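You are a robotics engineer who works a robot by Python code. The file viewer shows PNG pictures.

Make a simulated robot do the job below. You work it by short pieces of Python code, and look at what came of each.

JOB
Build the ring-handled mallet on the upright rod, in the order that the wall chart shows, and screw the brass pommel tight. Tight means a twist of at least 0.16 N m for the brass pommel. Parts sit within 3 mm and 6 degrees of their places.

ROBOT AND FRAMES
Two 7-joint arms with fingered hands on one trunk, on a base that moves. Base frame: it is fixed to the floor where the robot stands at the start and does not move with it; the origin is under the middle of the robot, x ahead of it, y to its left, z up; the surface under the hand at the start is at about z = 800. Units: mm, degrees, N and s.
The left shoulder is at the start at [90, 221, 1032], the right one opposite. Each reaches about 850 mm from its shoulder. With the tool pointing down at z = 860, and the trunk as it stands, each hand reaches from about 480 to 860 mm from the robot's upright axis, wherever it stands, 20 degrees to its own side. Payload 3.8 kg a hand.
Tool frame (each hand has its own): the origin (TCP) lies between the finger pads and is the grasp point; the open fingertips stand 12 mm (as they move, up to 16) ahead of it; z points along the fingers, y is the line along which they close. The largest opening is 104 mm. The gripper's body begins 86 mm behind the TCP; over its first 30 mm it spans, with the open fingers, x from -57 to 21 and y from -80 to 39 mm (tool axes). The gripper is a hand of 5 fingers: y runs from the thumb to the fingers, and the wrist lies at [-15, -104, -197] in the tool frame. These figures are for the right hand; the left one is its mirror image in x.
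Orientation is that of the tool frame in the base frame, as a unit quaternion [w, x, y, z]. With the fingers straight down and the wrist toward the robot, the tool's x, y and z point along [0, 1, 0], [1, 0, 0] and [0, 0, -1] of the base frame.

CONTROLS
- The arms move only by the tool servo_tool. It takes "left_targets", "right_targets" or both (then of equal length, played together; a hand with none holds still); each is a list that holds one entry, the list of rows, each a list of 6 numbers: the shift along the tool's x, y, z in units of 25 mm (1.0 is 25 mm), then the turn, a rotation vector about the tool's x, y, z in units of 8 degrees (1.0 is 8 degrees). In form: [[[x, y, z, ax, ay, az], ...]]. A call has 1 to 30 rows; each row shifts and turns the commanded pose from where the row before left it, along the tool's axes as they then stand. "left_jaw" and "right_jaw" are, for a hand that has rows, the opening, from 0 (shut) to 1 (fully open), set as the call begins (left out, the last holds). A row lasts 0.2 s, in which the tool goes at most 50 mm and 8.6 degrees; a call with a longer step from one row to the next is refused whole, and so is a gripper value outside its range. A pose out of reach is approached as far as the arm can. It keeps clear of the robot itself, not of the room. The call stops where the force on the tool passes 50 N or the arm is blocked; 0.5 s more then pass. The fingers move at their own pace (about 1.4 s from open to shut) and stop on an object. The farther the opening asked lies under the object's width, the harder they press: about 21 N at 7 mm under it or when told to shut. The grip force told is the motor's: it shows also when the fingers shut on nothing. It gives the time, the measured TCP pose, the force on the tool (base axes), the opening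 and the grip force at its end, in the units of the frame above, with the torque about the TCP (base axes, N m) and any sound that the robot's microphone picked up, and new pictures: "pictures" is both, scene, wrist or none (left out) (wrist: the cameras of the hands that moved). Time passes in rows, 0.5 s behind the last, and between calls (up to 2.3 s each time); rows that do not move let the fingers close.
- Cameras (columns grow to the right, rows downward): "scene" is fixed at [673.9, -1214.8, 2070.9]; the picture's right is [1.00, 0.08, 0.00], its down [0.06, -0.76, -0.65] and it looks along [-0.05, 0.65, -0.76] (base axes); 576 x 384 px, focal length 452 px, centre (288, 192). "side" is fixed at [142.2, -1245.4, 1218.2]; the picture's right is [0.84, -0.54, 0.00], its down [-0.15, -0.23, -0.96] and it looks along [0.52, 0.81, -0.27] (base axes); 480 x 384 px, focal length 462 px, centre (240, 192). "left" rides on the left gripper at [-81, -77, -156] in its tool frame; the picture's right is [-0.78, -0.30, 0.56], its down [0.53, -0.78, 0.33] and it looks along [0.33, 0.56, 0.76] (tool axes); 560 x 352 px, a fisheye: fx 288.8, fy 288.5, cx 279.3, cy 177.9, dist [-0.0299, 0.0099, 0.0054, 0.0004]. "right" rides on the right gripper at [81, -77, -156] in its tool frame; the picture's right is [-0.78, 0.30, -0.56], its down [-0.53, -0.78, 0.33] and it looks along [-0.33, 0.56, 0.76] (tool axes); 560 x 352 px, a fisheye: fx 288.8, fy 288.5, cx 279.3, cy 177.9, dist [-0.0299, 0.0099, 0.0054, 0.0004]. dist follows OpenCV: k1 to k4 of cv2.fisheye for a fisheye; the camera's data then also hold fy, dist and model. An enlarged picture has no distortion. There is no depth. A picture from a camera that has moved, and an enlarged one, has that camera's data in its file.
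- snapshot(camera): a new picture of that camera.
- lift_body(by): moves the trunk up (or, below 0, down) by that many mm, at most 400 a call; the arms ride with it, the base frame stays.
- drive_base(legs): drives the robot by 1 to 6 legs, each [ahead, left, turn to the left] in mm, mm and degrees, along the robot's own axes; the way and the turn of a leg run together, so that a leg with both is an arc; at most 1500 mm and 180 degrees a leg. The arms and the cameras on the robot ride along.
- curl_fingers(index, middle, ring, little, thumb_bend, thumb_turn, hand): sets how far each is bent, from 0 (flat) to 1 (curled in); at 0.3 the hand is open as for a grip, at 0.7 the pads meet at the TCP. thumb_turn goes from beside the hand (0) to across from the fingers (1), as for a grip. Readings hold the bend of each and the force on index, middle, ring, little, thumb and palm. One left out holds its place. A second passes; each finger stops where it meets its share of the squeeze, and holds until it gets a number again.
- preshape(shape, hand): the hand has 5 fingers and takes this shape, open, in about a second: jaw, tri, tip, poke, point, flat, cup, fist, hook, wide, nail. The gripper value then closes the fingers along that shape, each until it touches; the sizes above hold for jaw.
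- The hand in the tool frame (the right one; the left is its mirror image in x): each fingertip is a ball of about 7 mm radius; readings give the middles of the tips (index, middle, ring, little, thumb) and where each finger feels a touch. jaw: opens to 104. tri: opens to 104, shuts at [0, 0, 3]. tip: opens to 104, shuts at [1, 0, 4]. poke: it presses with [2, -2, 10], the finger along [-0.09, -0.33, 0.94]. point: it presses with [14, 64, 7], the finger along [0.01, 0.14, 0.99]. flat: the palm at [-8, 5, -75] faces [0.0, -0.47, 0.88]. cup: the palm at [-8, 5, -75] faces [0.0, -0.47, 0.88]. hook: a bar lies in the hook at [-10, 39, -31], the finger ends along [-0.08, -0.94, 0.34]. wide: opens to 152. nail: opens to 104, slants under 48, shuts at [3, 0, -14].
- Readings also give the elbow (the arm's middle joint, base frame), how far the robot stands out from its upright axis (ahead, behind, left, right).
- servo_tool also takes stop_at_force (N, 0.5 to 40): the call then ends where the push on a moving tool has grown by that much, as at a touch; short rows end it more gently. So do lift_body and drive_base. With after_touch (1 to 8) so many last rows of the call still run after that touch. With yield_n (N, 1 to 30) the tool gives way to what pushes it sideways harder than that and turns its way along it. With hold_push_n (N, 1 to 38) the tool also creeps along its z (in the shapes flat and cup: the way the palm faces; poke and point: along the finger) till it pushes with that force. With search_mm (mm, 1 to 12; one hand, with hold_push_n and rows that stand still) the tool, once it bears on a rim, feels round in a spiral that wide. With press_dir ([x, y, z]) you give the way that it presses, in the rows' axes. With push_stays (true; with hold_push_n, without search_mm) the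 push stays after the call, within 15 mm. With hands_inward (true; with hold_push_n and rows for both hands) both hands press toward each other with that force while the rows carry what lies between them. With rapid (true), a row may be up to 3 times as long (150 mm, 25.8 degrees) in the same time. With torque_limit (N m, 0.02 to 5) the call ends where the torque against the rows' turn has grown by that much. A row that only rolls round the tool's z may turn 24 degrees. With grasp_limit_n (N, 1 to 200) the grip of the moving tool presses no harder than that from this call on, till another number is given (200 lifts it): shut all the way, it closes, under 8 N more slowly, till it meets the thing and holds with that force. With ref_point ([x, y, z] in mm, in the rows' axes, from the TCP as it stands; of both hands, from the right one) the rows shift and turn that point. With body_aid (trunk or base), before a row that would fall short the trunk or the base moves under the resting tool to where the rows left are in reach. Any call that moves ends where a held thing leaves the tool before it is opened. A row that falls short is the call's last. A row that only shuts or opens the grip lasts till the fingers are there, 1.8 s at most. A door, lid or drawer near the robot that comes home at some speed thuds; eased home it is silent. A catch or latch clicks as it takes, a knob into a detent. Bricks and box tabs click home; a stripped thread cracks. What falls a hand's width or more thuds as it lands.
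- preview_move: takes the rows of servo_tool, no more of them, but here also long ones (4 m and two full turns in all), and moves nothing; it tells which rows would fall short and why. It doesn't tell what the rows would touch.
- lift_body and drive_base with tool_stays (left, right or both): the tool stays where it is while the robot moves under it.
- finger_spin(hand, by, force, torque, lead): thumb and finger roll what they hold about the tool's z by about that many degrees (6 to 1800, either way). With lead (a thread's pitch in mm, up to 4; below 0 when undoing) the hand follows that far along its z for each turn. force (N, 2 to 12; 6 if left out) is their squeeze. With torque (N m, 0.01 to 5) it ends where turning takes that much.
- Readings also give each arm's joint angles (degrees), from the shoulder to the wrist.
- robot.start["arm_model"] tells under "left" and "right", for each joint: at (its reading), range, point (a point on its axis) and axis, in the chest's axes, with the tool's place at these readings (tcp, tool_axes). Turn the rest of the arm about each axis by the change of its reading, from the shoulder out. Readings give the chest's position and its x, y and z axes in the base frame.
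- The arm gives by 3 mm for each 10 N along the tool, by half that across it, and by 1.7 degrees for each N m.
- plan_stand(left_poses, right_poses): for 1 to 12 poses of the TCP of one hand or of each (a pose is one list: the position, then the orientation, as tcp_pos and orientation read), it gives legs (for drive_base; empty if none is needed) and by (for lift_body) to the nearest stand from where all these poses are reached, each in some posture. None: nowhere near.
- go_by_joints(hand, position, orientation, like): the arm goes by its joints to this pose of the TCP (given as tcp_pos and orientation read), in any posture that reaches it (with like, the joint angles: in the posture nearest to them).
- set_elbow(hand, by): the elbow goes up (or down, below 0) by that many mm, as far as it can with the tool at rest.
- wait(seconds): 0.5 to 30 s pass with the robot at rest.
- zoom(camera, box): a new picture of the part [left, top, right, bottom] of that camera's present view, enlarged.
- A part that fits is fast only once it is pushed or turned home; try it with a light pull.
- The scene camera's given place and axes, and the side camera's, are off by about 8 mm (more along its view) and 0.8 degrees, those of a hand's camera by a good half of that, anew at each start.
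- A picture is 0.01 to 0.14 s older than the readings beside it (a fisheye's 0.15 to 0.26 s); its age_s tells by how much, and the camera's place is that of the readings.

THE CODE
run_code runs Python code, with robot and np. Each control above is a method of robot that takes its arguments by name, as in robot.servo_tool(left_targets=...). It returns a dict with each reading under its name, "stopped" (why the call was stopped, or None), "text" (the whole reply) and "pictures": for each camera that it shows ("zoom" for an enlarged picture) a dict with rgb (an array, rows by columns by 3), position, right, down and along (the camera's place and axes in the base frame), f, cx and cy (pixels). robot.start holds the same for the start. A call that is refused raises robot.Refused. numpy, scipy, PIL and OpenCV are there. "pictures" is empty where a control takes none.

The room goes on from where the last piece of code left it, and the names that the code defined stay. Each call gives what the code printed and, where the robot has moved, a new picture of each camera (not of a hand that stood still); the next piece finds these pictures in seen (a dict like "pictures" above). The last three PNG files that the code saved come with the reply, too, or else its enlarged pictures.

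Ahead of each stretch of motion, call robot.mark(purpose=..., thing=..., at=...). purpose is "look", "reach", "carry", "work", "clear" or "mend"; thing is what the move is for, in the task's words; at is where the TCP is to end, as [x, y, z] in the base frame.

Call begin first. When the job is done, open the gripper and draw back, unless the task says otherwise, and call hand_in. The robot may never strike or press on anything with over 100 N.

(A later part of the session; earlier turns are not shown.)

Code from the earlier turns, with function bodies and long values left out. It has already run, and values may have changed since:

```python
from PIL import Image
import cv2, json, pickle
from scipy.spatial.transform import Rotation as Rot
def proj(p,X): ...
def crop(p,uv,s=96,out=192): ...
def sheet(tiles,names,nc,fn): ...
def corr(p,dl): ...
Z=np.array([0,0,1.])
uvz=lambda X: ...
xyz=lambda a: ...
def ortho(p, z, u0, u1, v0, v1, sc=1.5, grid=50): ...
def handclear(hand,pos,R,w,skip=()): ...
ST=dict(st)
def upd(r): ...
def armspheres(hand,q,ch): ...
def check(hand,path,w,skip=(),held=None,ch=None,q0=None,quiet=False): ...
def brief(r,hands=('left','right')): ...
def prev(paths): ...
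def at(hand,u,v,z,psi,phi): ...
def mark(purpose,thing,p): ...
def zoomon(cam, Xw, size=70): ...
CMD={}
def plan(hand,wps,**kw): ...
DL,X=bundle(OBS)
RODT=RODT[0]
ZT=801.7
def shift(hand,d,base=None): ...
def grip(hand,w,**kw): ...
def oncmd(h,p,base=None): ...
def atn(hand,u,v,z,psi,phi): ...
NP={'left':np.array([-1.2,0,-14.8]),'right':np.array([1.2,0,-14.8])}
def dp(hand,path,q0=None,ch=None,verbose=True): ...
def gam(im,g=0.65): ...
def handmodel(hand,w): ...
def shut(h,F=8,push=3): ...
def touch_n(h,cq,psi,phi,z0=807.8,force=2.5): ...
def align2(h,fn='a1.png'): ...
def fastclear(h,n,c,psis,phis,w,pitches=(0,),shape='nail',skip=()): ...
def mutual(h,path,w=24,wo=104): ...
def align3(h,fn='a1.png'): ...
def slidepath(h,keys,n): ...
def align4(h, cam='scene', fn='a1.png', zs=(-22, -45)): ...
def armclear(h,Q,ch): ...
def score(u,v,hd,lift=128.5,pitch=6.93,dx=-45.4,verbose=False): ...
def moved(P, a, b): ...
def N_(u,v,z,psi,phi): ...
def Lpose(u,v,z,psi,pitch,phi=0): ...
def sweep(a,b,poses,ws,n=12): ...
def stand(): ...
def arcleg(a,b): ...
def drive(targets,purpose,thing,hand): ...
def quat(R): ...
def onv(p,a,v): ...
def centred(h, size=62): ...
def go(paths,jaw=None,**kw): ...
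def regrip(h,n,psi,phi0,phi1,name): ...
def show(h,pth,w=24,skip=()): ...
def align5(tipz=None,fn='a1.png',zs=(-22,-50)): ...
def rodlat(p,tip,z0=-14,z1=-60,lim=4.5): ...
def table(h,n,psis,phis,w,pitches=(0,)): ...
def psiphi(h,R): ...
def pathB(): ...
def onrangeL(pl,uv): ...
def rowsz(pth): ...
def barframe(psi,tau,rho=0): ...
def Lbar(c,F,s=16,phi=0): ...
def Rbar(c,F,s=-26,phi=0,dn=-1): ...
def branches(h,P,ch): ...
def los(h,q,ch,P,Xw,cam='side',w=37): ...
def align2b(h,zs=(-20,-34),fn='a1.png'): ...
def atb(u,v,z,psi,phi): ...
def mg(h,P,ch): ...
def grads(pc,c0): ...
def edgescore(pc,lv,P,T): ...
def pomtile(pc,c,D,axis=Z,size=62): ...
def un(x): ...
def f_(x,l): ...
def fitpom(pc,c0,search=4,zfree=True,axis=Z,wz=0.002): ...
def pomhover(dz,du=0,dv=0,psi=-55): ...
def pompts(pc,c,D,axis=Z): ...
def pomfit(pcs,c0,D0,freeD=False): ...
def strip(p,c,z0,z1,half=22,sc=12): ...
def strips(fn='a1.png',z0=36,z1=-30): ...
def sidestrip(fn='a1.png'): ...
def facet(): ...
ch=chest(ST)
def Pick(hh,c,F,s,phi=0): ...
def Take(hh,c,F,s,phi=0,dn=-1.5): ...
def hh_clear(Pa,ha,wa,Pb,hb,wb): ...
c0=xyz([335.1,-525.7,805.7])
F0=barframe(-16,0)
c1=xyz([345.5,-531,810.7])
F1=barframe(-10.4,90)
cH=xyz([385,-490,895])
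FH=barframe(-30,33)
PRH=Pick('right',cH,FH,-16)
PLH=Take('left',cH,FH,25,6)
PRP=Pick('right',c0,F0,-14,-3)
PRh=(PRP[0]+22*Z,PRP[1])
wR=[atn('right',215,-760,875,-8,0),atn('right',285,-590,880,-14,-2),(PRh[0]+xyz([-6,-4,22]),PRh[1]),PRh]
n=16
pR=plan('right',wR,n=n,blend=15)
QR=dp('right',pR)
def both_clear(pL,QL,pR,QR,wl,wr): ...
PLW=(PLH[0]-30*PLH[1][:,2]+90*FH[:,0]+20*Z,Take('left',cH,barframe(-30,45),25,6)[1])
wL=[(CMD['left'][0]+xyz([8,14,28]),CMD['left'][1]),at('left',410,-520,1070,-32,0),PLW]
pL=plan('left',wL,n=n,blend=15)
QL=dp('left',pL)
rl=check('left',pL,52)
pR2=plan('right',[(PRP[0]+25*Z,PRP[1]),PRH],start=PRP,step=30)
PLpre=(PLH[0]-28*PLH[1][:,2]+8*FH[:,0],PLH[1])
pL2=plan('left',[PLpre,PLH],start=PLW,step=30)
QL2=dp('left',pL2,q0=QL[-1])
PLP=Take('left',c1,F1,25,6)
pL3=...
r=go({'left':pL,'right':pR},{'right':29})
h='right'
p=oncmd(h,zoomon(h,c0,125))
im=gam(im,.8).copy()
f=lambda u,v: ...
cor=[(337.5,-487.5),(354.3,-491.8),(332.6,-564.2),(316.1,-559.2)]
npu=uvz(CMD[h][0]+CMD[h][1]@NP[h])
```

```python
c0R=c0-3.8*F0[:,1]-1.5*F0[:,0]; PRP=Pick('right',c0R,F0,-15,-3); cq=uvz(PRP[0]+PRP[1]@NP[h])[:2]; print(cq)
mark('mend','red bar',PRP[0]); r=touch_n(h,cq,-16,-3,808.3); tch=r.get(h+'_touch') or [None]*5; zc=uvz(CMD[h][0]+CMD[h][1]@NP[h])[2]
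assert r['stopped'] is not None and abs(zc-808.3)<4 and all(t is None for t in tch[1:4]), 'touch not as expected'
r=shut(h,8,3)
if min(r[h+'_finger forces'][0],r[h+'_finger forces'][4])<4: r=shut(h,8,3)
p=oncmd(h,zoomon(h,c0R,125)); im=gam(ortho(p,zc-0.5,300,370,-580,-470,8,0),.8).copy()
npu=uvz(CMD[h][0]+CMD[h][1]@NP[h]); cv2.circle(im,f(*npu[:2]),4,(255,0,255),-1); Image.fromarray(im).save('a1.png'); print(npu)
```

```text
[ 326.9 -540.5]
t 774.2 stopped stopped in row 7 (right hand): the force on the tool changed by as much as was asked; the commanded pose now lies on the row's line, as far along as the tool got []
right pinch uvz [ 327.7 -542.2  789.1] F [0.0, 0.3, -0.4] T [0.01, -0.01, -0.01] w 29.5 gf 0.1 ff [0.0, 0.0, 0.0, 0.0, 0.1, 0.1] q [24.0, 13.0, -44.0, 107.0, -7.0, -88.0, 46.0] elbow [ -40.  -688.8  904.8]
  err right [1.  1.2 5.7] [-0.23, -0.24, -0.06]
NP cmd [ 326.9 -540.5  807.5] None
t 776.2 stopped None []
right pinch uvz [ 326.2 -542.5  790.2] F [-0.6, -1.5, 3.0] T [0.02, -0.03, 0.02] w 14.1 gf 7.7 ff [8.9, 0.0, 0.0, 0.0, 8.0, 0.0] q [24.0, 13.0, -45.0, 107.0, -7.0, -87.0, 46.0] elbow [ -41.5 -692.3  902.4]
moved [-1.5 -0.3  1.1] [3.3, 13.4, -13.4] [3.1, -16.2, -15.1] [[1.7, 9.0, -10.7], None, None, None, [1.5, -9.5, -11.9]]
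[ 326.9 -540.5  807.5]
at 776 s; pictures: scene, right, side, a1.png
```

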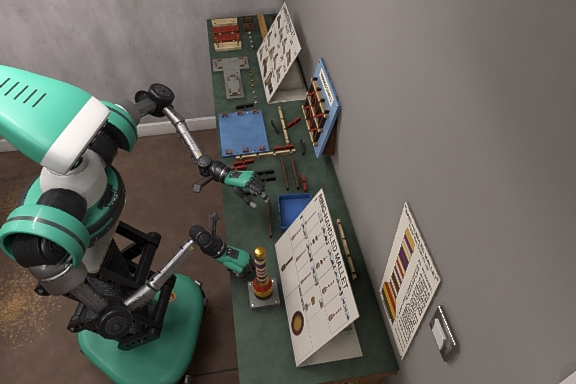

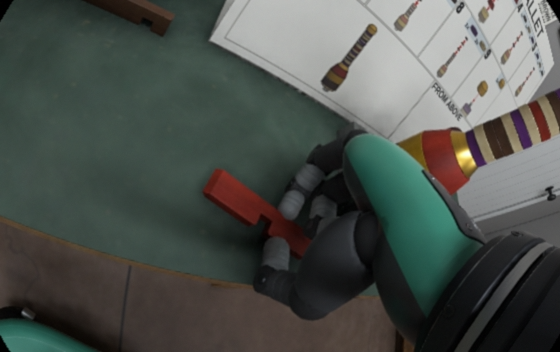

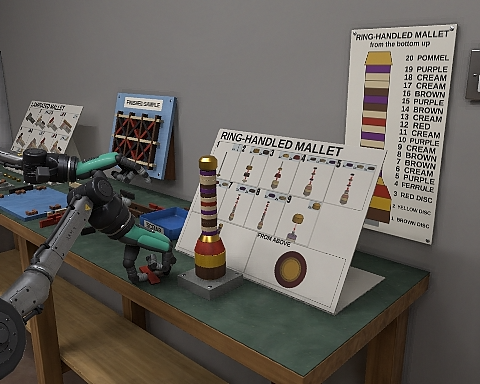

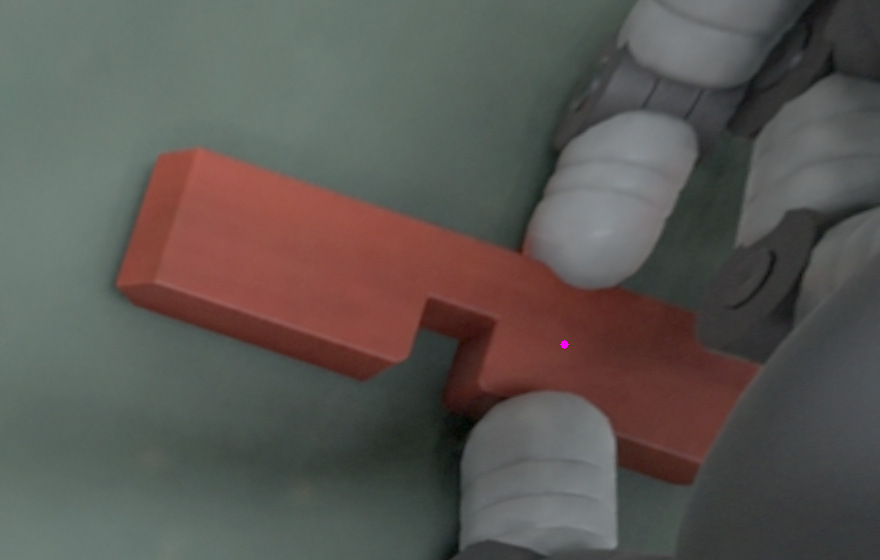

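```python
PRH=Pick('right',cH,FH,-14,-3)
pR2=[CMD[h],shift(h,[0,0,6]),shift(h,[0,0,15])]+plan(h,[shift(h,[4,4,32]),PRH],start=shift(h,[0,0,15]),step=34)[1:]
print(rowsz(pR2),[hh_clear(P,'right',18,CMD['left'],'left',52)[0] for P in pR2]); check(h,pR2[1:],18,skip=('bar17',)); r=prev({h:pR2}); assert 'every row' in r['text'] and rowsz(pR2)[1]<8.5
mark('mend','red bar',pR2[-1][0]); r=go({h:pR2}); print(r.get(h+'_touch'))
pa=oncmd('right',zoomon('right',cH,125)); pb=oncmd('left',zoomon('left',cH,125)); ps=corr(zoomon('side',cH,125),DL['side']); pc=corr(zoomon('scene',cH,125),DL['scene'])
def barpts(c,F):
    # edges of the bar as point pairs
    L,Lt,Wd,T=40.,36.3,8.8,4.; E=[]
    for m in(T,-T):
        q=[(-Lt,-Wd),(-4.3,-Wd),(-4.3,0),(4.3,0),(4.3,-Wd),(Lt,-Wd),(Lt,Wd),(-Lt,Wd)]
        E+=[((*a,m),(*b,m)) for a,b in zip(q,q[1:]+q[:1])]
    for s in(1,-1):
        E.append(((s*L,-Wd,0),(s*L,Wd,0)))
        for n_ in(Wd,-Wd): E+=[((s*L,n_,0),(s*Lt,n_,m)) for m in(T,-T)]
    return [(c+F@np.array(a),c+F@np.array(b)) for a,b in E]
def bartile(p,c,F,size=110,out=520):
    pxmm=np.linalg.norm(proj(p,c+p['right'])-proj(p,c)); sz=size*pxmm; cc=proj(p,c); vis=(255*(crop(p,cc,s=sz,out=out)/255.)**0.75).astype(np.uint8)
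    for a,b in barpts(c,F):
        for t in np.linspace(0,1,max(2,int(np.linalg.norm(b-a)/1.5))):
            q=(proj(p,a+(b-a)*t)-cc)*out/sz+out/2; cv2.circle(vis,(int(round(q[0])),int(round(q[1]))),0,(0,255,255),-1)
    return vis
sheet([bartile(p_,cH,FH) for p_ in (pa,pb,ps,pc)],['right','left','side','scene'],2,'a1.png')
```

```text
(np.float64(15.877198458284383), np.float64(6.214490648198864)) [61.0, 58.8, 56.0, 54.0, 61.5, 52.9, 41.6, 40.0, 47.7, 56.1, 60.2]
right 9 rows {'hand': ((12.1, 'idx', 'table'), 1), 'arm': (79, 'stack', 9), 'margin': [25, 23, 18, 13, 8, 5, 2, 0, 0], 'q': [51.0, -12.0, -27.0, 72.0, 7.0, -115.0, 44.0]}
preview: every row is in reach
right fingertips at the last pose, as now bent (base frame): [[501.0, -395.0, 888.0], [507.0, -407.0, 932.0], [505.0, -423.0, 941.0], [505.0, -434.0, 946.0], [479.0, -389.0, 904.0]]
t 778.7 stopped None []
right pinch uvz [ 369.5 -499.4  880. ] F [-0.8, 0.4, -0.6] T [0.03, 0.03, -0.01] w 13.8 gf 8.5 ff [6.7, 0.0, 0.0, 0.0, 6.6, 0.1] q [61.0, 1.0, -48.0, 72.0, 35.0, -110.0, 60.0] elbow [ 109.7 -670.2 1019.4]
  err right [-0.3  1.2 -1.7] [-0.02, -0.04, -0.01]
[[1.5, 8.3, -12.7], None, None, None, [2.3, -10.8, -12.3]]
at 779 s; pictures: scene, right, side, a1.png
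```

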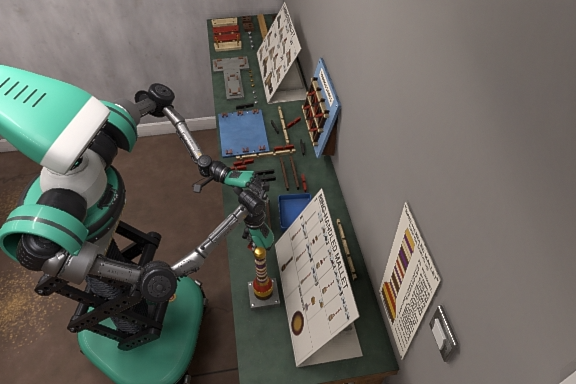

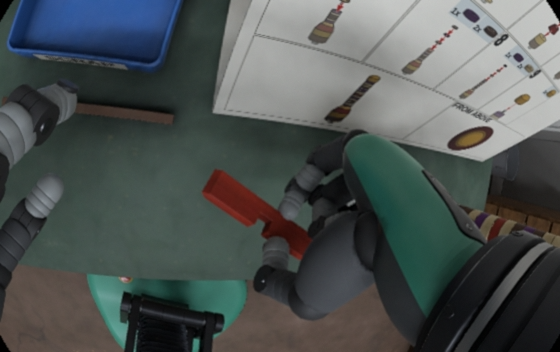

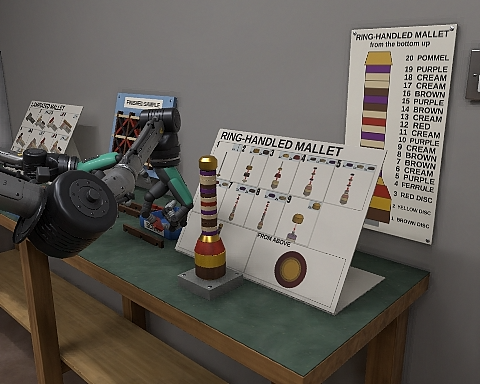

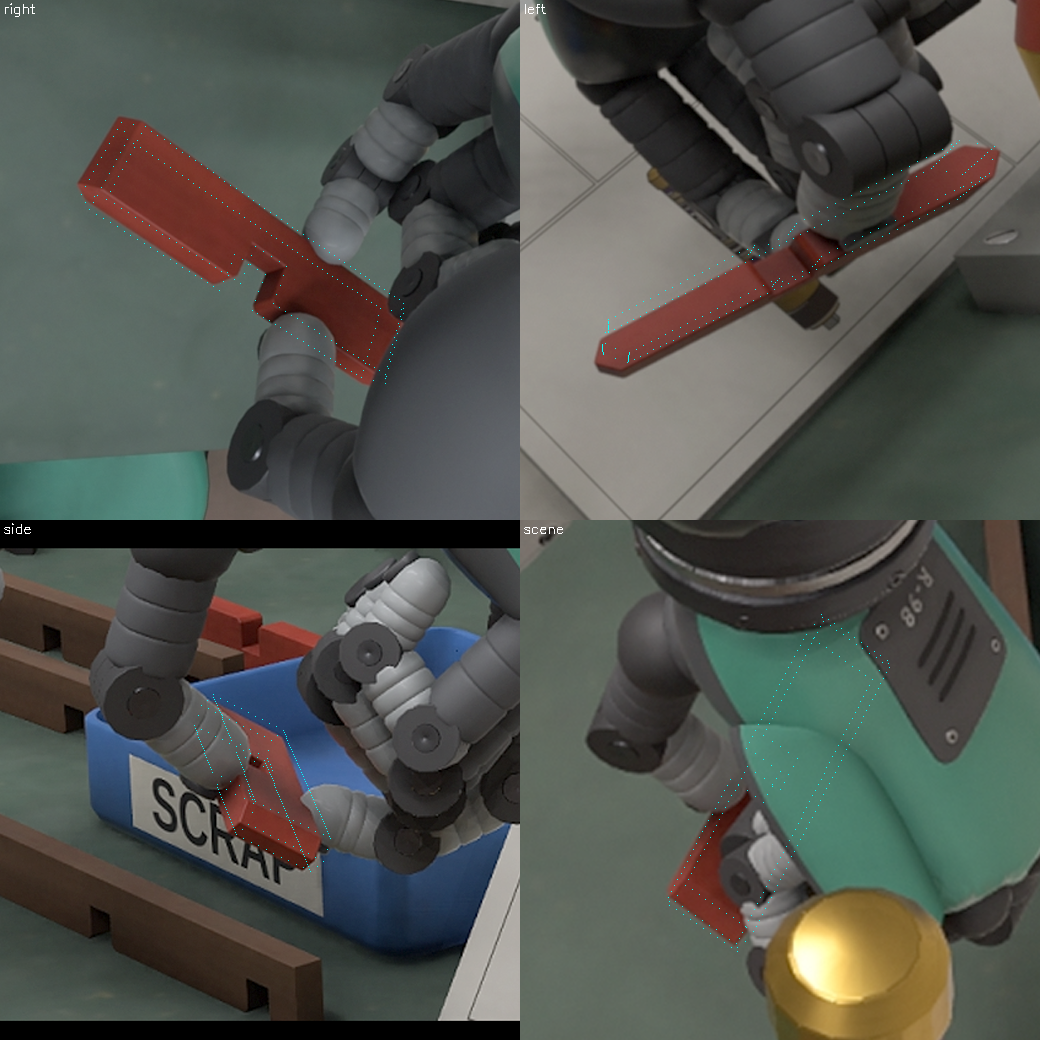

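```python
h='left'; cL=cH-1.4*FH[:,2]; FL=FH@Rot.from_euler('y',2,degrees=True).as_matrix()
print((cL+25*FL[:,0]-(cH+25*FH[:,0]))@FH)
PLH=Take('left',cL,FL,25,6); PLpre=(PLH[0]-22*PLH[1][:,2]+3*FH[:,0],PLH[1])
pL2=plan(h,[(PLH[0]-32*PLH[1][:,2]+35*FH[:,0],PLH[1]),PLpre],step=30); print(rowsz(pL2),[hh_clear(CMD['right'],'right',18,P,'left',34)[0] for P in pL2],hh_clear(CMD['right'],'right',18,PLH,'left',30),mutual(h,pL2,34,18)); r=prev({h:pL2+[PLH]}); assert 'every row' in r['text']
mark('mend','red bar',pL2[-1][0]); r=go({h:pL2},{h:28})
def tipdots(p,hh,vis_c,size,out,vis):
    pxmm=np.linalg.norm(proj(p,vis_c+p['right'])-proj(p,vis_c)); sz=size*pxmm; cc=proj(p,vis_c)
    for k in (0,4):
        P=CMD[hh][0]+CMD[hh][1]@np.array(ST[hh+'_fingertips'][k]); q=(proj(p,P)-cc)*out/sz+out/2; rr=np.linalg.norm(proj(p,P+7*p['right'])-proj(p,P))*out/sz; cv2.circle(vis,(int(q[0]),int(q[1])),int(rr),(255,0,255),1)
    return vis
def barviews(cL,FL,cR,FR,fn='a1.png'):
    pa=oncmd('right',zoomon('right',cH,135)); pb=oncmd('left',zoomon('left',cH,135)); ps=corr(zoomon('side',cH,125),DL['side'])
    sheet([tipdots(pa,'left',cR,120,560,bartile(pa,cR,FR,120,560)),tipdots(pb,'left',cL,120,560,bartile(pb,cL,FL,120,560)),tipdots(ps,'left',cR,120,560,bartile(ps,cR,FR,120,560))],['right','left','side'],3,fn)
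barviews(cL,FL,cL,FL)
```

```text
[-0.  -0.  -2.3]
(np.float64(27.696356796877826), np.float64(4.753530612345961)) [61.4, 63.1, 70.1, 47.2, 27.8, 19.3] (10.3, 'thumb', 'idx') 19.3
preview: every row is in reach
left fingertips at the last pose, as now bent (base frame): [[515.0, -360.0, 921.0], [458.0, -330.0, 917.0], [456.0, -313.0, 917.0], [455.0, -299.0, 919.0], [479.0, -352.0, 865.0]]
t 780.3 stopped None []
left pinch uvz [ 382.2 -453.   905. ] F [-0.1, 0.2, -0.3] T [0.02, 0.0, 0.02] w 24.3 gf 0.0 ff [0.0, 0.0, 0.1, 0.1, 0.1, 0.1] q [25.0, 52.0, -60.0, 121.0, -63.0, -42.0, 110.0] elbow [101.3  -5.5 983.4]
  err left [ 0.2  0.3 -0.7] [0.19, -0.02, -0.36]
at 780 s; pictures: scene, left, side, a1.png
```

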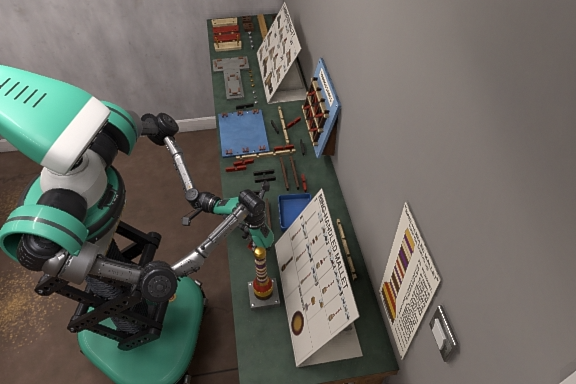

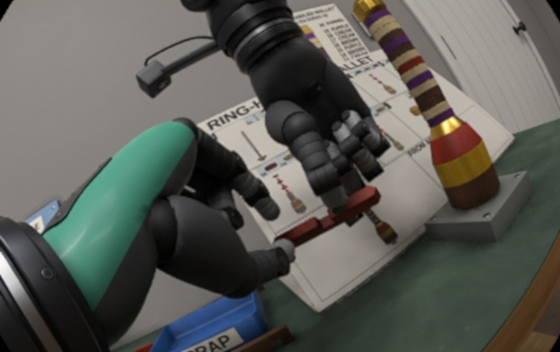

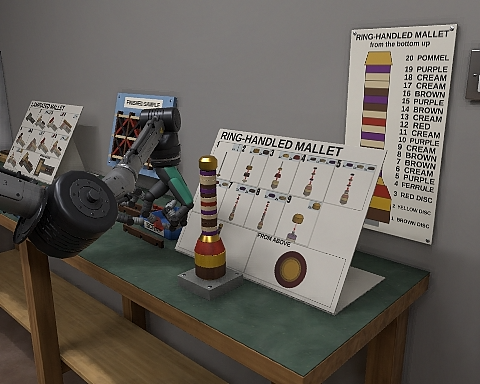

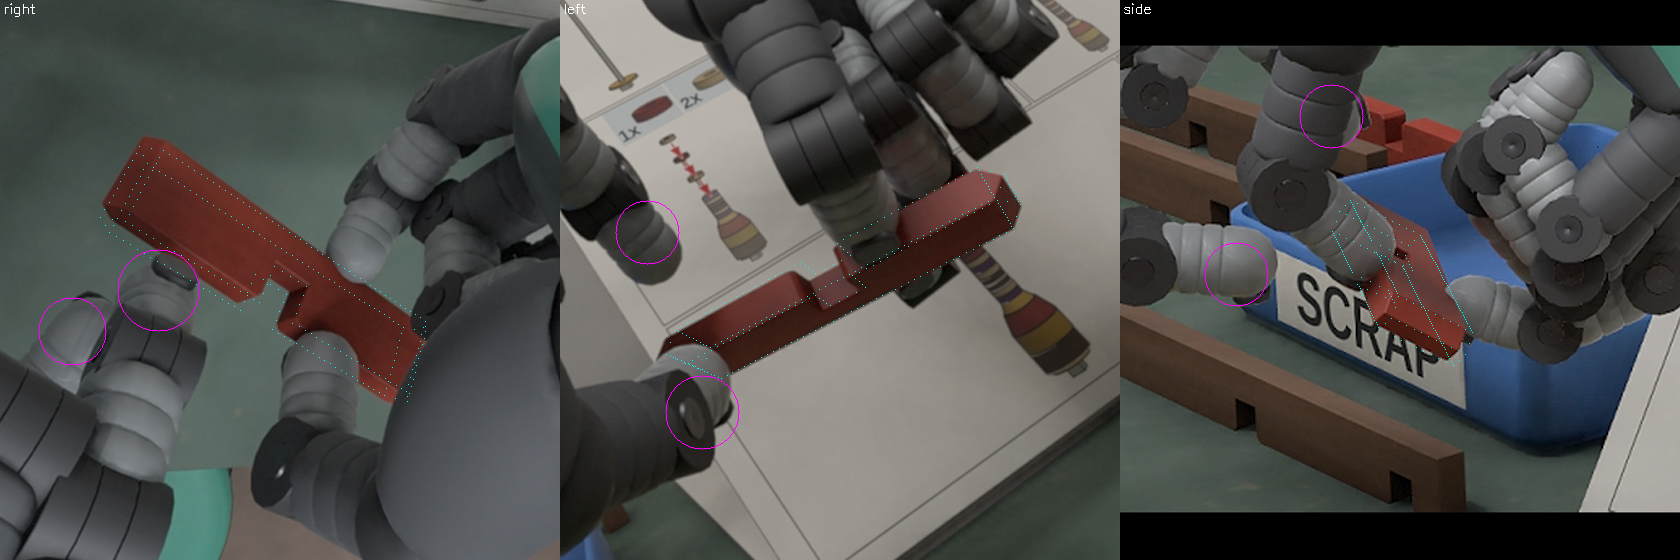

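```python
r=upd(robot.wait(seconds=0.5)); brief(r); print(r['left_fingertips'],r['right_touch'])
barviews(cL,FL,cH,FL)
```

```text
t 780.8 stopped None []
left pinch uvz [ 382.5 -453.   905.2] F [0.5, -0.4, 0.4] T [0.02, 0.0, 0.03] w 26.3 gf 0.2 ff [0.0, 0.0, 0.1, 0.0, 0.1, 0.1] q [25.0, 52.0, -60.0, 121.0, -63.0, -42.0, 110.0] elbow [101.3  -5.5 983.4]
right pinch uvz [ 369.2 -499.4  880.1] F [-0.4, 0.4, 0.0] T [-0.01, 0.02, 0.0] w 13.8 gf 7.7 ff [6.6, 0.1, 0.1, 0.0, 6.6, 0.0] q [61.0, 1.0, -47.0, 72.0, 35.0, -110.0, 60.0] elbow [ 108.5 -671.2 1017.4]
[[0.3, 20.5, 4.5], [9.3, -4.3, -46.8], [24.5, -6.8, -54.7], [35.6, -8.4, -62.1], [-0.3, -22.5, 3.1]] [[1.9, 7.8, -12.2], None, None, None, [1.8, -10.0, -12.3]]
at 781 s; pictures: scene, side, a1.png
```

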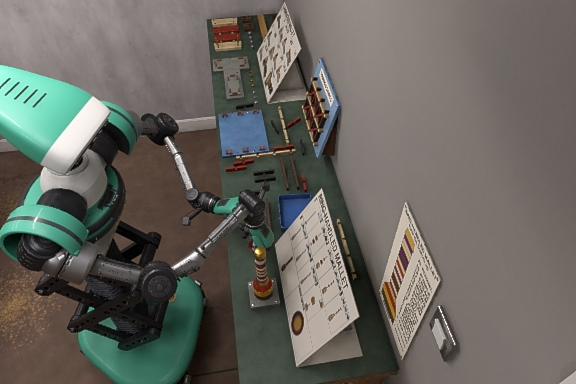

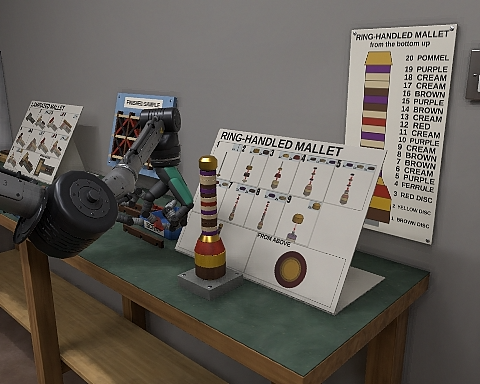

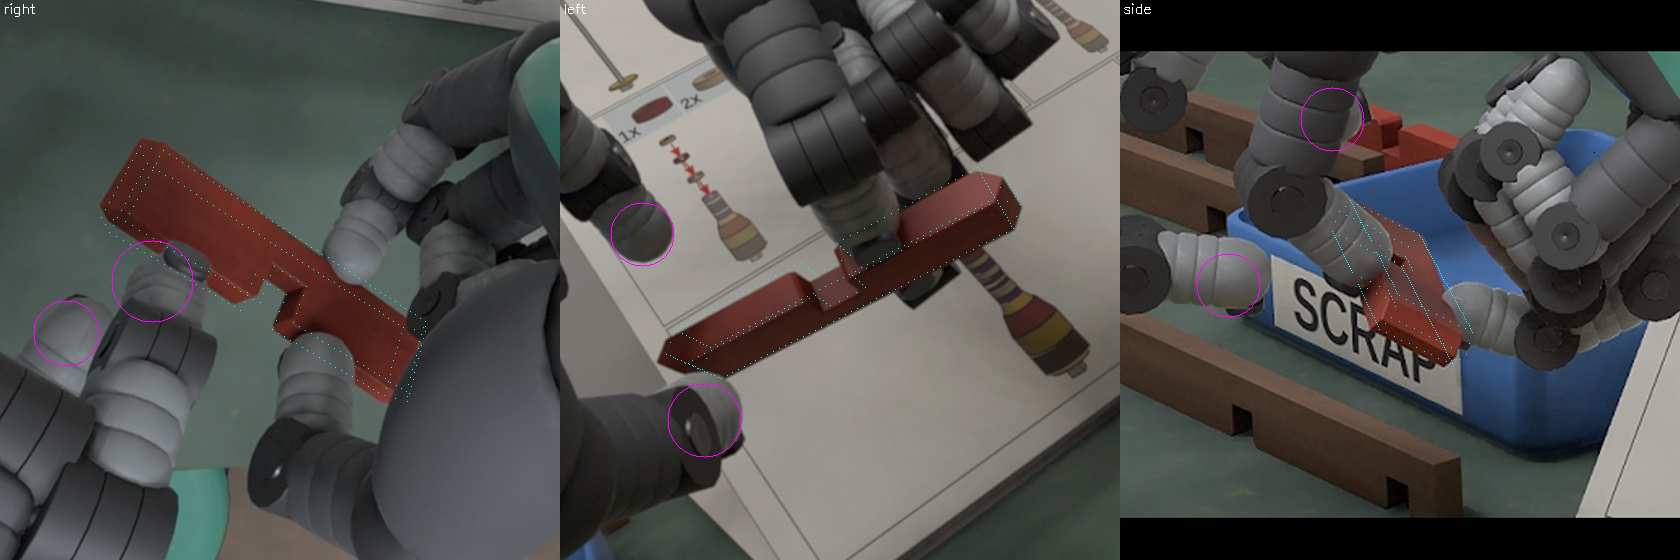

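```python
PLH=Take('left',cL,FL,25,6,-0.7); p0=CMD[h][0]; pth=[CMD[h]]+[(p0+(PLH[0]-p0)*t,PLH[1]) for t in (.3,.6,.85,1)]
mark('mend','red bar',PLH[0]); r=go({h:pth},stop_at_force=3); assert r['stopped'] is None and r.get(h+'_touch') is None, r.get(h+'_touch')
barviews(cL,FL,cH,FL)
r=grip(h,0,grasp_limit_n=9); brief(r,('right',)); print(r.get('left_touch'),r.get('right_touch'),r['left_fingertips'][0],r['left_fingertips'][4])
barviews(cL,FL,cH,FL,'a2.png')
```

```text
t 782.2 stopped None []
left pinch uvz [ 396.3 -467.7  892.7] F [0.3, -0.6, 0.1] T [0.01, 0.01, -0.01] w 26.3 gf 0.0 ff [0.0, 0.1, 0.1, 0.0, 0.0, 0.0] q [26.0, 48.0, -60.0, 116.0, -65.0, -41.0, 110.0] elbow [108.4 -25.4 973.3]
  err left [ 0.4 -0.3 -0.7] [0.08, -0.01, -0.52]
t 783.9 stopped None []
left pinch uvz [ 396.3 -467.5  892.7] F [-1.3, -0.4, -0.4] T [-0.03, -0.02, -0.05] w 3.8 gf 8.9 ff [8.4, 0.1, 0.1, 0.0, 8.6, 0.0] q [26.0, 48.0, -60.0, 116.0, -65.0, -41.0, 110.0] elbow [108.4 -25.4 973.3]
t 783.9 stopped None []
right pinch uvz [ 369.3 -499.3  880.1] F [-0.7, 0.9, 0.2] T [0.03, 0.03, -0.02] w 13.7 gf 7.5 ff [6.5, 0.1, 0.0, 0.0, 6.4, 0.1] q [61.0, 1.0, -47.0, 72.0, 35.0, -110.0, 60.0] elbow [ 108.5 -671.2 1017.4]
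[[-0.8, 3.9, 3.7], None, None, None, [-0.1, -4.5, 3.3]] [[2.2, 7.9, -11.8], None, None, None, [1.8, -9.5, -12.4]] [-0.7, 8.3, 3.5] [-0.3, -10.4, 3.1]
at 784 s; pictures: scene, left, side, a1.png, a2.png
```

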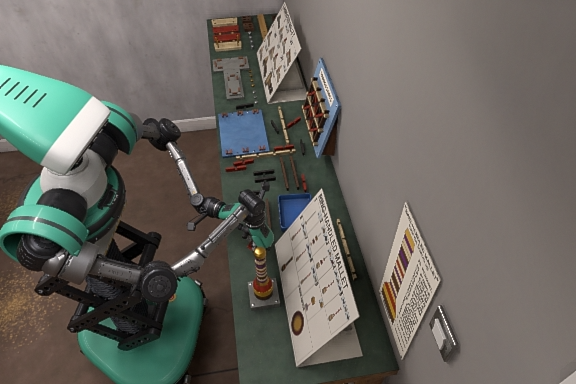

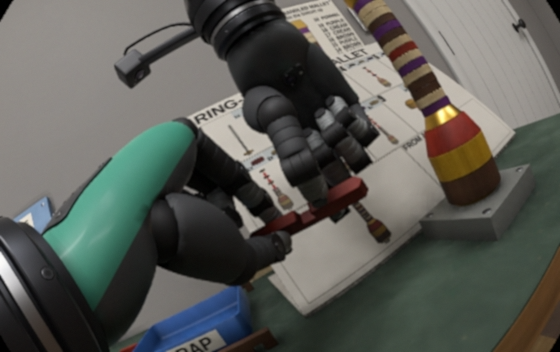

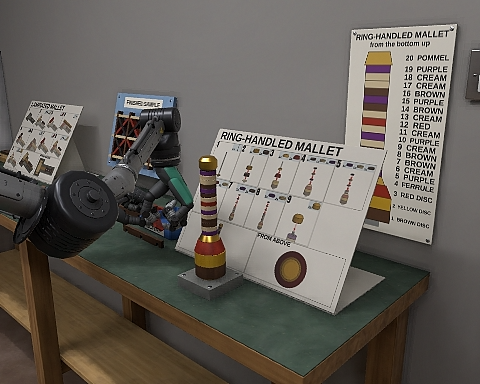

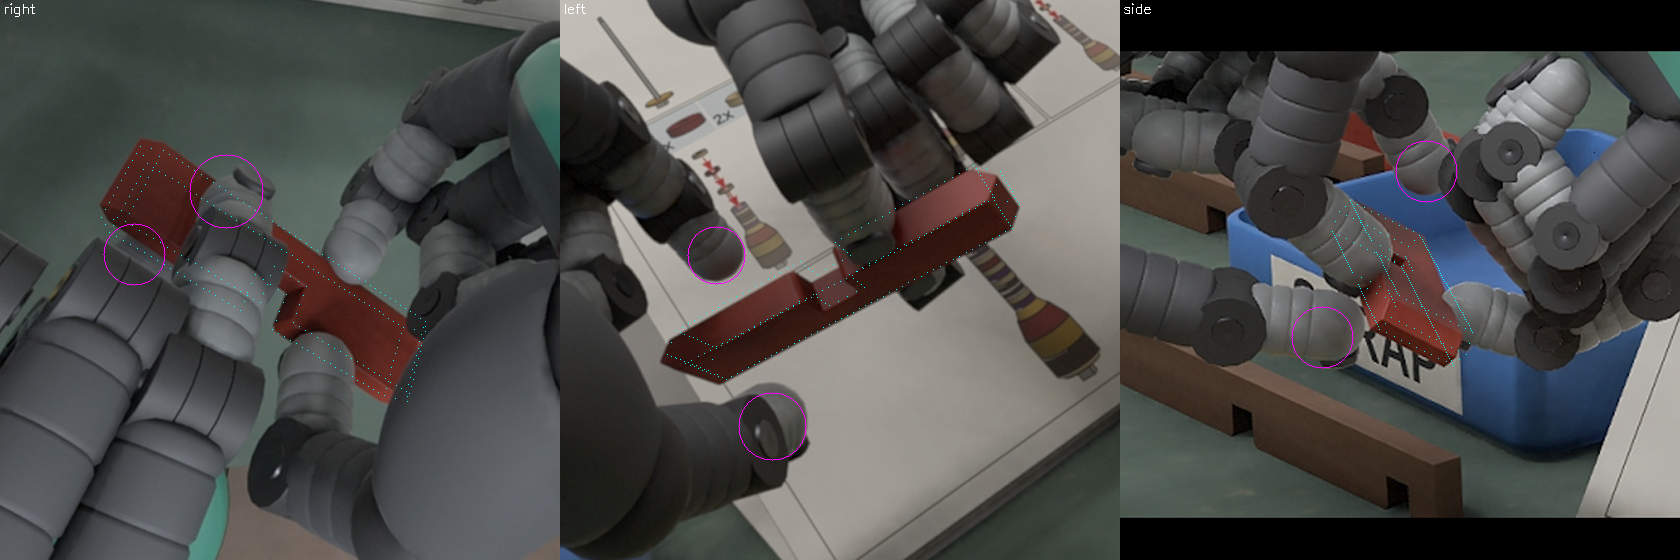

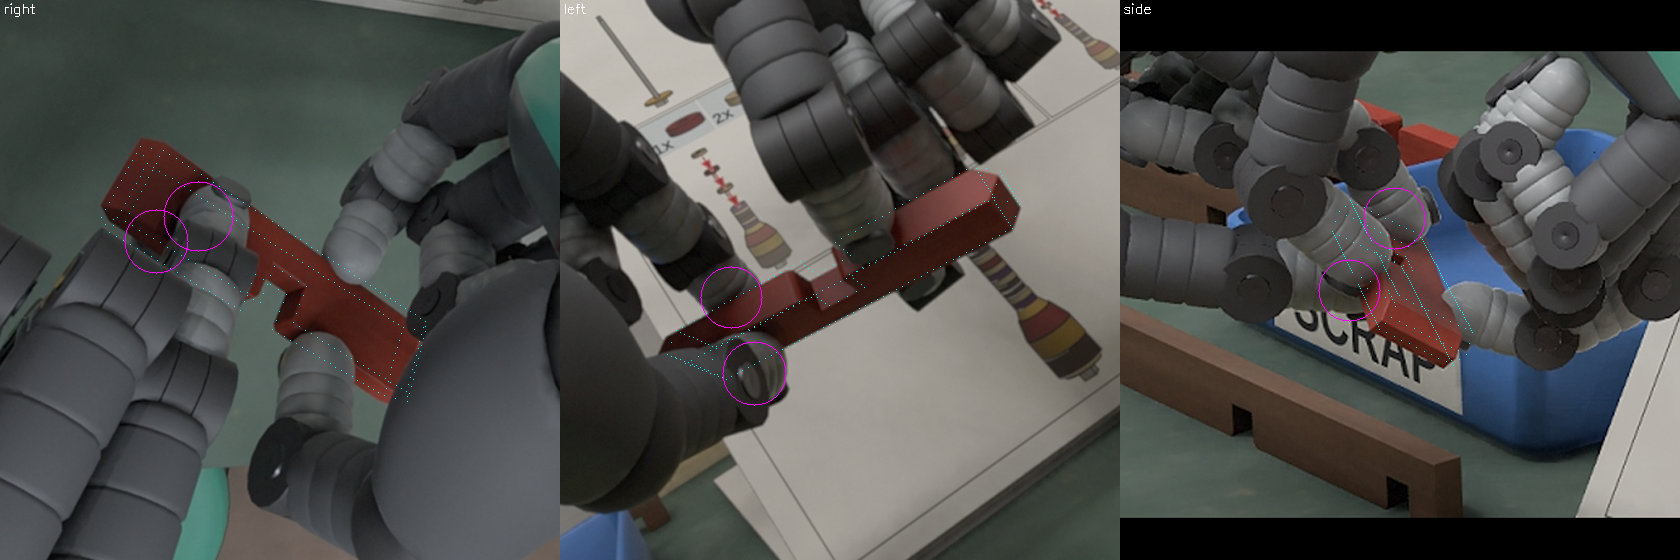

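```python
PRc=CMD['right']; PLc=CMD['left']; BIN=(PLc[1].T@(cL-PLc[0]),PLc[1].T@FL)   # bar in the left tool frame
def Lfor(c,F): R=F@BIN[1].T; return c-R@BIN[0],R
w0=(PRc[0]+26*FH[:,2]-8*FH[:,0],PRc[1])
for end in ((240,-720,1080),(230,-700,1040),(220,-760,1060)):
    Pe=atn('right',*end,-20,0); wR=[w0,Pick('right',xyz([350,-545,985]),barframe(-26,20),-14,-2),atn('right',262,-630,1030,-22,0),Pe]
    pRr=plan('right',wR,n=11,blend=12); Q=dp('right',pRr); print(end,rowsz(pRr),[handclear('right',*P,34,('bar17',))[0] for P in pRr],'los',los('right',Q[-1],ch,Pe,c1),los('right',Q[-1],ch,Pe,c1,'scene'),los('right',Q[-1],ch,Pe,RODT-80*Z))
    print([hh_clear(P,'right',32,PLc,'left',8)[0] for P in pRr])
```

```text
cost 2800 max step 13 min margin 8 min|q6| 93 end [73, 70, -47, 134, 65, -94, 61]
(240, -720, 1080) (np.float64(36.19581077703544), np.float64(6.426473187981512)) [43.5, 36.9, 21.9, 6.3, 4.7, 17.5, 24.7, 48.5, 66.2, 90.7, 99.0, 99.0] los 74 50 67
[10.9, 20.9, 38.9, 66.4, 95.8, 128.2, 161.4, 182.2, 215.0, 250.2, 275.1, 285.8]
cost 3182 max step 13 min margin 4 min|q6| 89 end [77, 72, -58, 139, 61, -89, 68]
(230, -700, 1040) (np.float64(33.21951050637278), np.float64(5.898037863924442)) [43.5, 37.5, 24.0, 8.6, 3.0, 15.8, 18.5, 35.3, 57.6, 79.4, 97.4, 99.0] los 81 60 48
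[10.9, 20.3, 36.1, 61.1, 87.5, 116.7, 146.9, 172.0, 192.4, 220.0, 240.2, 249.0]
cost 3742 max step 13 min margin 6 min|q6| 82 end [65, 83, -43, 136, 68, -83, 57]
(220, -760, 1060) (np.float64(39.91462434793662), np.float64(7.085590621720035)) [43.5, 36.3, 19.4, 4.2, 10.5, 17.6, 36.9, 61.1, 87.4, 99.0, 99.0, 99.0] los 106 87 33
[10.9, 21.5, 42.6, 73.1, 106.7, 142.9, 173.1, 201.0, 237.1, 274.2, 300.6, 312.0]
at 784 s; pictures: none, as the robot has not moved
```

```python
Pe=atn('right',285,-760,1090,-15,0); wR=[w0,Pick('right',xyz([365,-495,1000]),barframe(-22,22),-14,-2),atn('right',290,-580,1085,-16,0),Pe]
pRr=plan('right',wR,n=13,blend=12); Q=dp('right',pRr); print(rowsz(pRr),[handclear('right',*P,34,('bar17',))[0] for P in pRr],'los',los('right',Q[-1],ch,Pe,c1),los('right',Q[-1],ch,Pe,c1,'scene'),los('right',Q[-1],ch,Pe,RODT-80*Z))
print([hh_clear(P,'right',32,PLc,'left',8)[0] for P in pRr]); check('right',pRr,34,skip=('bar17',))
cP=c1+xyz([-1,0,0]); PLh=Lfor(cP+10*Z,F1)
pL3=plan('left',[Lfor(cP+xyz([10,12,48]),barframe(-15,78)),PLh],n=11,blend=15); print(rowsz(pL3))
hold_n=6; pLL=[PLc]*hold_n+pL3; pRR=[PRc]+pRr+[pRr[-1]]*(len(pLL)-len(pRr)-1); print(len(pLL),len(pRR))
QL=dp('left',pLL); QR=dp('right',pRR); print(both_clear(pLL,QL,pRR,QR,8,32)); print([handclear('left',*P,10,('bar17',))[0] for P in pL3]); check('left',pL3,10,skip=('bar17',))
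r=prev({'left':pLL,'right':pRR})
```

```text
cost 2168 max step 13 min margin 9 min|q6| 85 end [82, 70, -56, 122, 68, -86, 48]
(np.float64(37.24705345101066), np.float64(6.65811725038487)) [43.5, 36.9, 34.3, 38.8, 42.0, 42.7, 48.9, 61.8, 53.1, 53.2, 68.5, 93.9, 99.0, 99.0] los 76 21 66
[10.9, 21.0, 29.1, 42.0, 62.6, 97.0, 131.6, 166.3, 197.3, 228.6, 260.5, 292.9, 315.9, 326.0]
right 13 rows {'hand': ((34.3, 'palm', 'stack'), 2), 'arm': (61, 'stack', 1), 'margin': [4, 2, 3, 4, 10, 10, 11, 14, 17, 18, 19, 21, 22], 'q': [74.0, 68.0, -47.0, 122.0, 66.0, -89.0, 47.0]}
(np.float64(19.095456079705468), np.float64(6.415088400990646))
18 18
cost 1350 max step 11 min margin 21 min|q6| 43 end [56, 30, -73, 109, 21, -81, 79]
cost 2024 max step 11 min margin 8 min|q6| 85 end [82, 70, -56, 122, 68, -86, 48]
[10, 20, 29, 42, 62, 97, 128, 158, 167, 175, 187, 201, 206, 200, 188, 182, 180]
[76.9, 76.3, 75.2, 73.9, 72.6, 71.3, 69.9, 68.4, 65.2, 50.3, 36.4, 30.0]
left 11 rows {'hand': ((30.0, 'idx', 'table'), 11), 'arm': (112, 'table', 1), 'margin': [26, 24, 22, 21, 21, 21, 23, 26, 30, 30, 29], 'q': [39.0, 23.0, -55.0, 109.0, 10.0, -86.0, 64.0]}
preview: every row is in reach
left fingertips at the last pose, as now bent (base frame): [[470.0, -406.0, 821.0], [457.0, -391.0, 875.0], [453.0, -375.0, 882.0], [452.0, -363.0, 887.0], [452.0, -406.0, 822.0]]
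right fingertips at the last pose, as now bent (base frame): [[476.0, -665.0, 1088.0], [461.0, -676.0, 1133.0], [457.0, -692.0, 1139.0], [456.0, -704.0, 1145.0], [448.0, -664.0, 1089.0]]
at 784 s; pictures: scene, side
```

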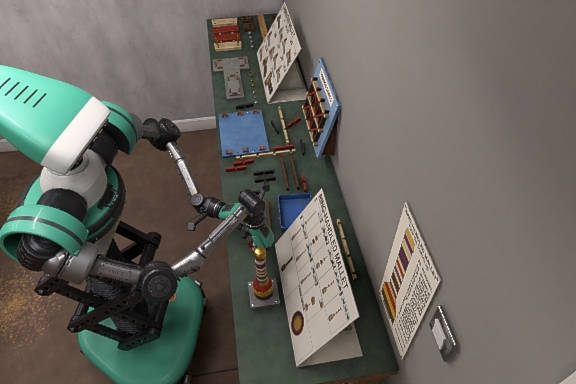

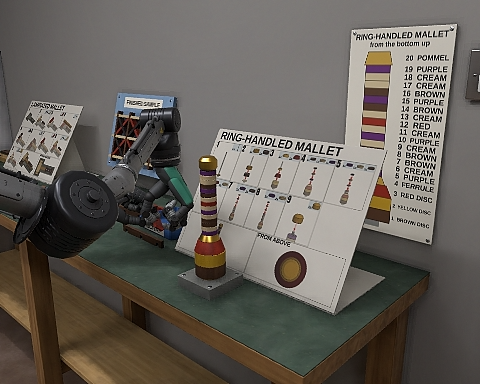

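```python
mark('mend','red bar',PLh[0]); r=grip('right',32); print(r.get('left_touch'),r['left_finger forces'],r['left_gripper_width']); assert r['left_finger forces'][0]>4
r=go({'left':pLL[1:],'right':pRR[1:]}); print(r.get('left_touch')); assert r['stopped'] is None
cb=CMD['left'][0]+CMD['left'][1]@BIN[0]; Fb=CMD['left'][1]@BIN[1]
pb=oncmd('left',zoomon('left',cb,135)); ps=corr(zoomon('side',cb,125),DL['side']); pc=corr(zoomon('scene',cb,125),DL['scene'])
sheet([bartile(p_,cb,Fb,120,560) for p_ in (pb,ps,pc)],['left','side','scene'],3,'a1.png')
```

```text
t 785.5 stopped None []
right pinch uvz [ 369.3 -499.4  880. ] F [-0.1, -0.2, 0.3] T [-0.02, -0.02, 0.01] w 31.6 gf 0.0 ff [0.0, 0.0, 0.0, 0.1, 0.0, 0.0] q [61.0, 1.0, -47.0, 72.0, 35.0, -110.0, 60.0] elbow [ 108.5 -671.2 1017.4]
[[-0.1, 3.5, 3.5], None, None, None, [0.2, -4.3, 3.5]] [8.5, 0.1, 0.1, 0.0, 8.6, 0.1] 3.6
t 789.2 stopped None []
left pinch uvz [ 348.  -506.1  820.1] F [1.2, -0.1, -0.6] T [-0.01, 0.0, 0.03] w 3.8 gf 9.1 ff [8.3, 0.0, 0.0, 0.0, 8.3, 0.0] q [44.0, 26.0, -61.0, 110.0, 14.0, -84.0, 69.0] elbow [ 173.5 -133.7  964.3]
right pinch uvz [ 284.7 -760.  1070.1] F [-0.3, 1.0, -0.6] T [-0.03, 0.03, -0.01] w 31.6 gf 0.0 ff [0.1, 0.0, 0.0, 0.1, 0.1, 0.1] q [83.0, 70.0, -57.0, 122.0, 68.0, -86.0, 49.0] elbow [ -83.2 -913.6 1158.9]
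  err left [-1.   0.3 -1.3] [0.01, 0.02, -0.23]
  err right [-0.5  1.8 -1.4] [0.26, 0.02, -0.17]
[[-1.5, 4.0, 3.5], None, None, None, [0.2, -4.3, 3.1]]
at 789 s; pictures: scene, right, left, side, a1.png
```

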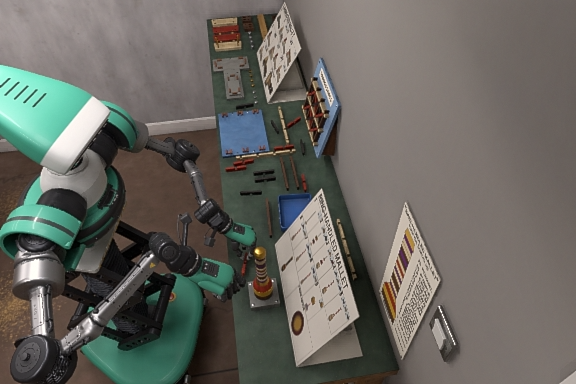

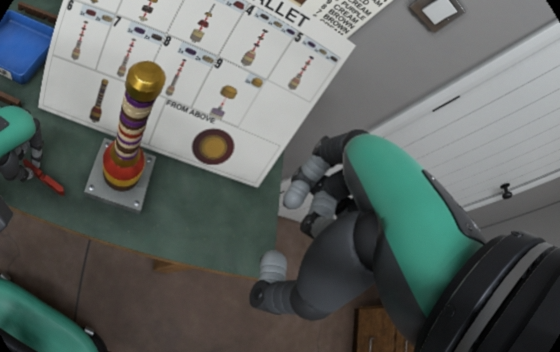

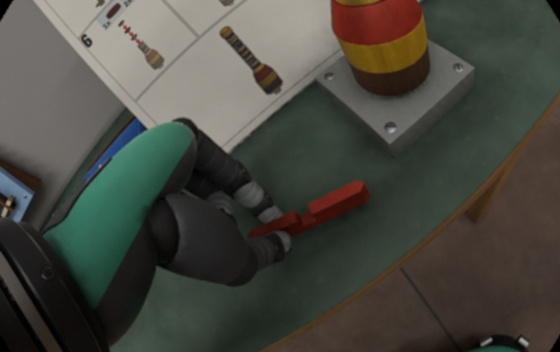

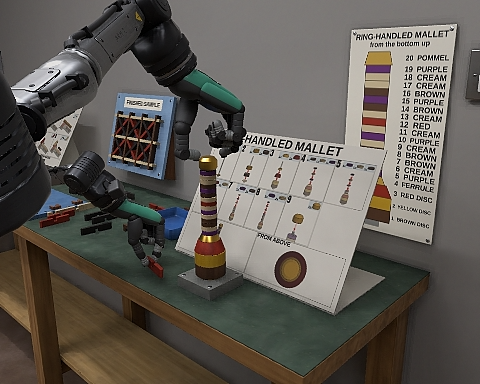

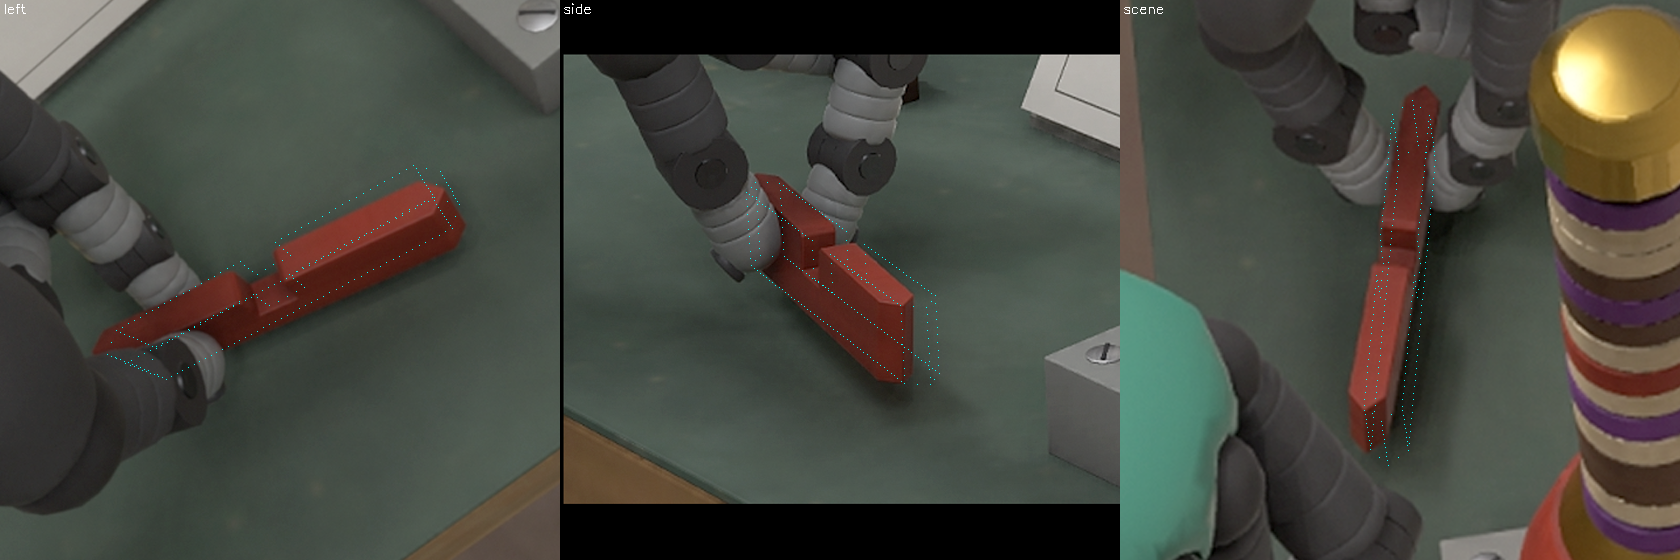

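```python
h='left'; pth=[CMD[h]]+[shift(h,[0.6,0,-z]) for z in (3.5,6.5,9,11,13,15)]
mark('mend','red bar',pth[3][0]); r=go({h:pth},stop_at_force=2.5); print(r.get('left_touch'))
cb=CMD['left'][0]+CMD['left'][1]@BIN[0]; print(uvz(cb))
pb=oncmd('left',zoomon('left',cb,135)); ps=corr(zoomon('side',cb,125),DL['side']); pc=corr(zoomon('scene',cb,125),DL['scene'])
sheet([bartile(p_,c1,F1,120,560) for p_ in (pb,ps,pc)],['left','side','scene'],3,'a1.png')
```

```text
t 791.0 stopped stopped in row 6 (left hand): the force on the tool changed by as much as was asked; the commanded pose now lies on the row's line, as far along as the tool got []
left pinch uvz [ 349.2 -506.9  809.6] F [0.8, 0.3, 1.1] T [0.02, -0.03, 0.0] w 3.8 gf 9.5 ff [8.7, 0.0, 0.0, 0.1, 8.8, 0.0] q [43.0, 26.0, -61.0, 108.0, 13.0, -83.0, 69.0] elbow [ 171.5 -136.3  959.1]
  err left [-0.5 -0.4  3.2] [-0.03, -0.13, -0.22]
[[-0.7, 4.2, 3.2], None, None, None, [-0.3, -4.0, 2.5]]
[ 345.1 -531.   808.9]
at 791 s; pictures: scene, left, side, a1.png
```

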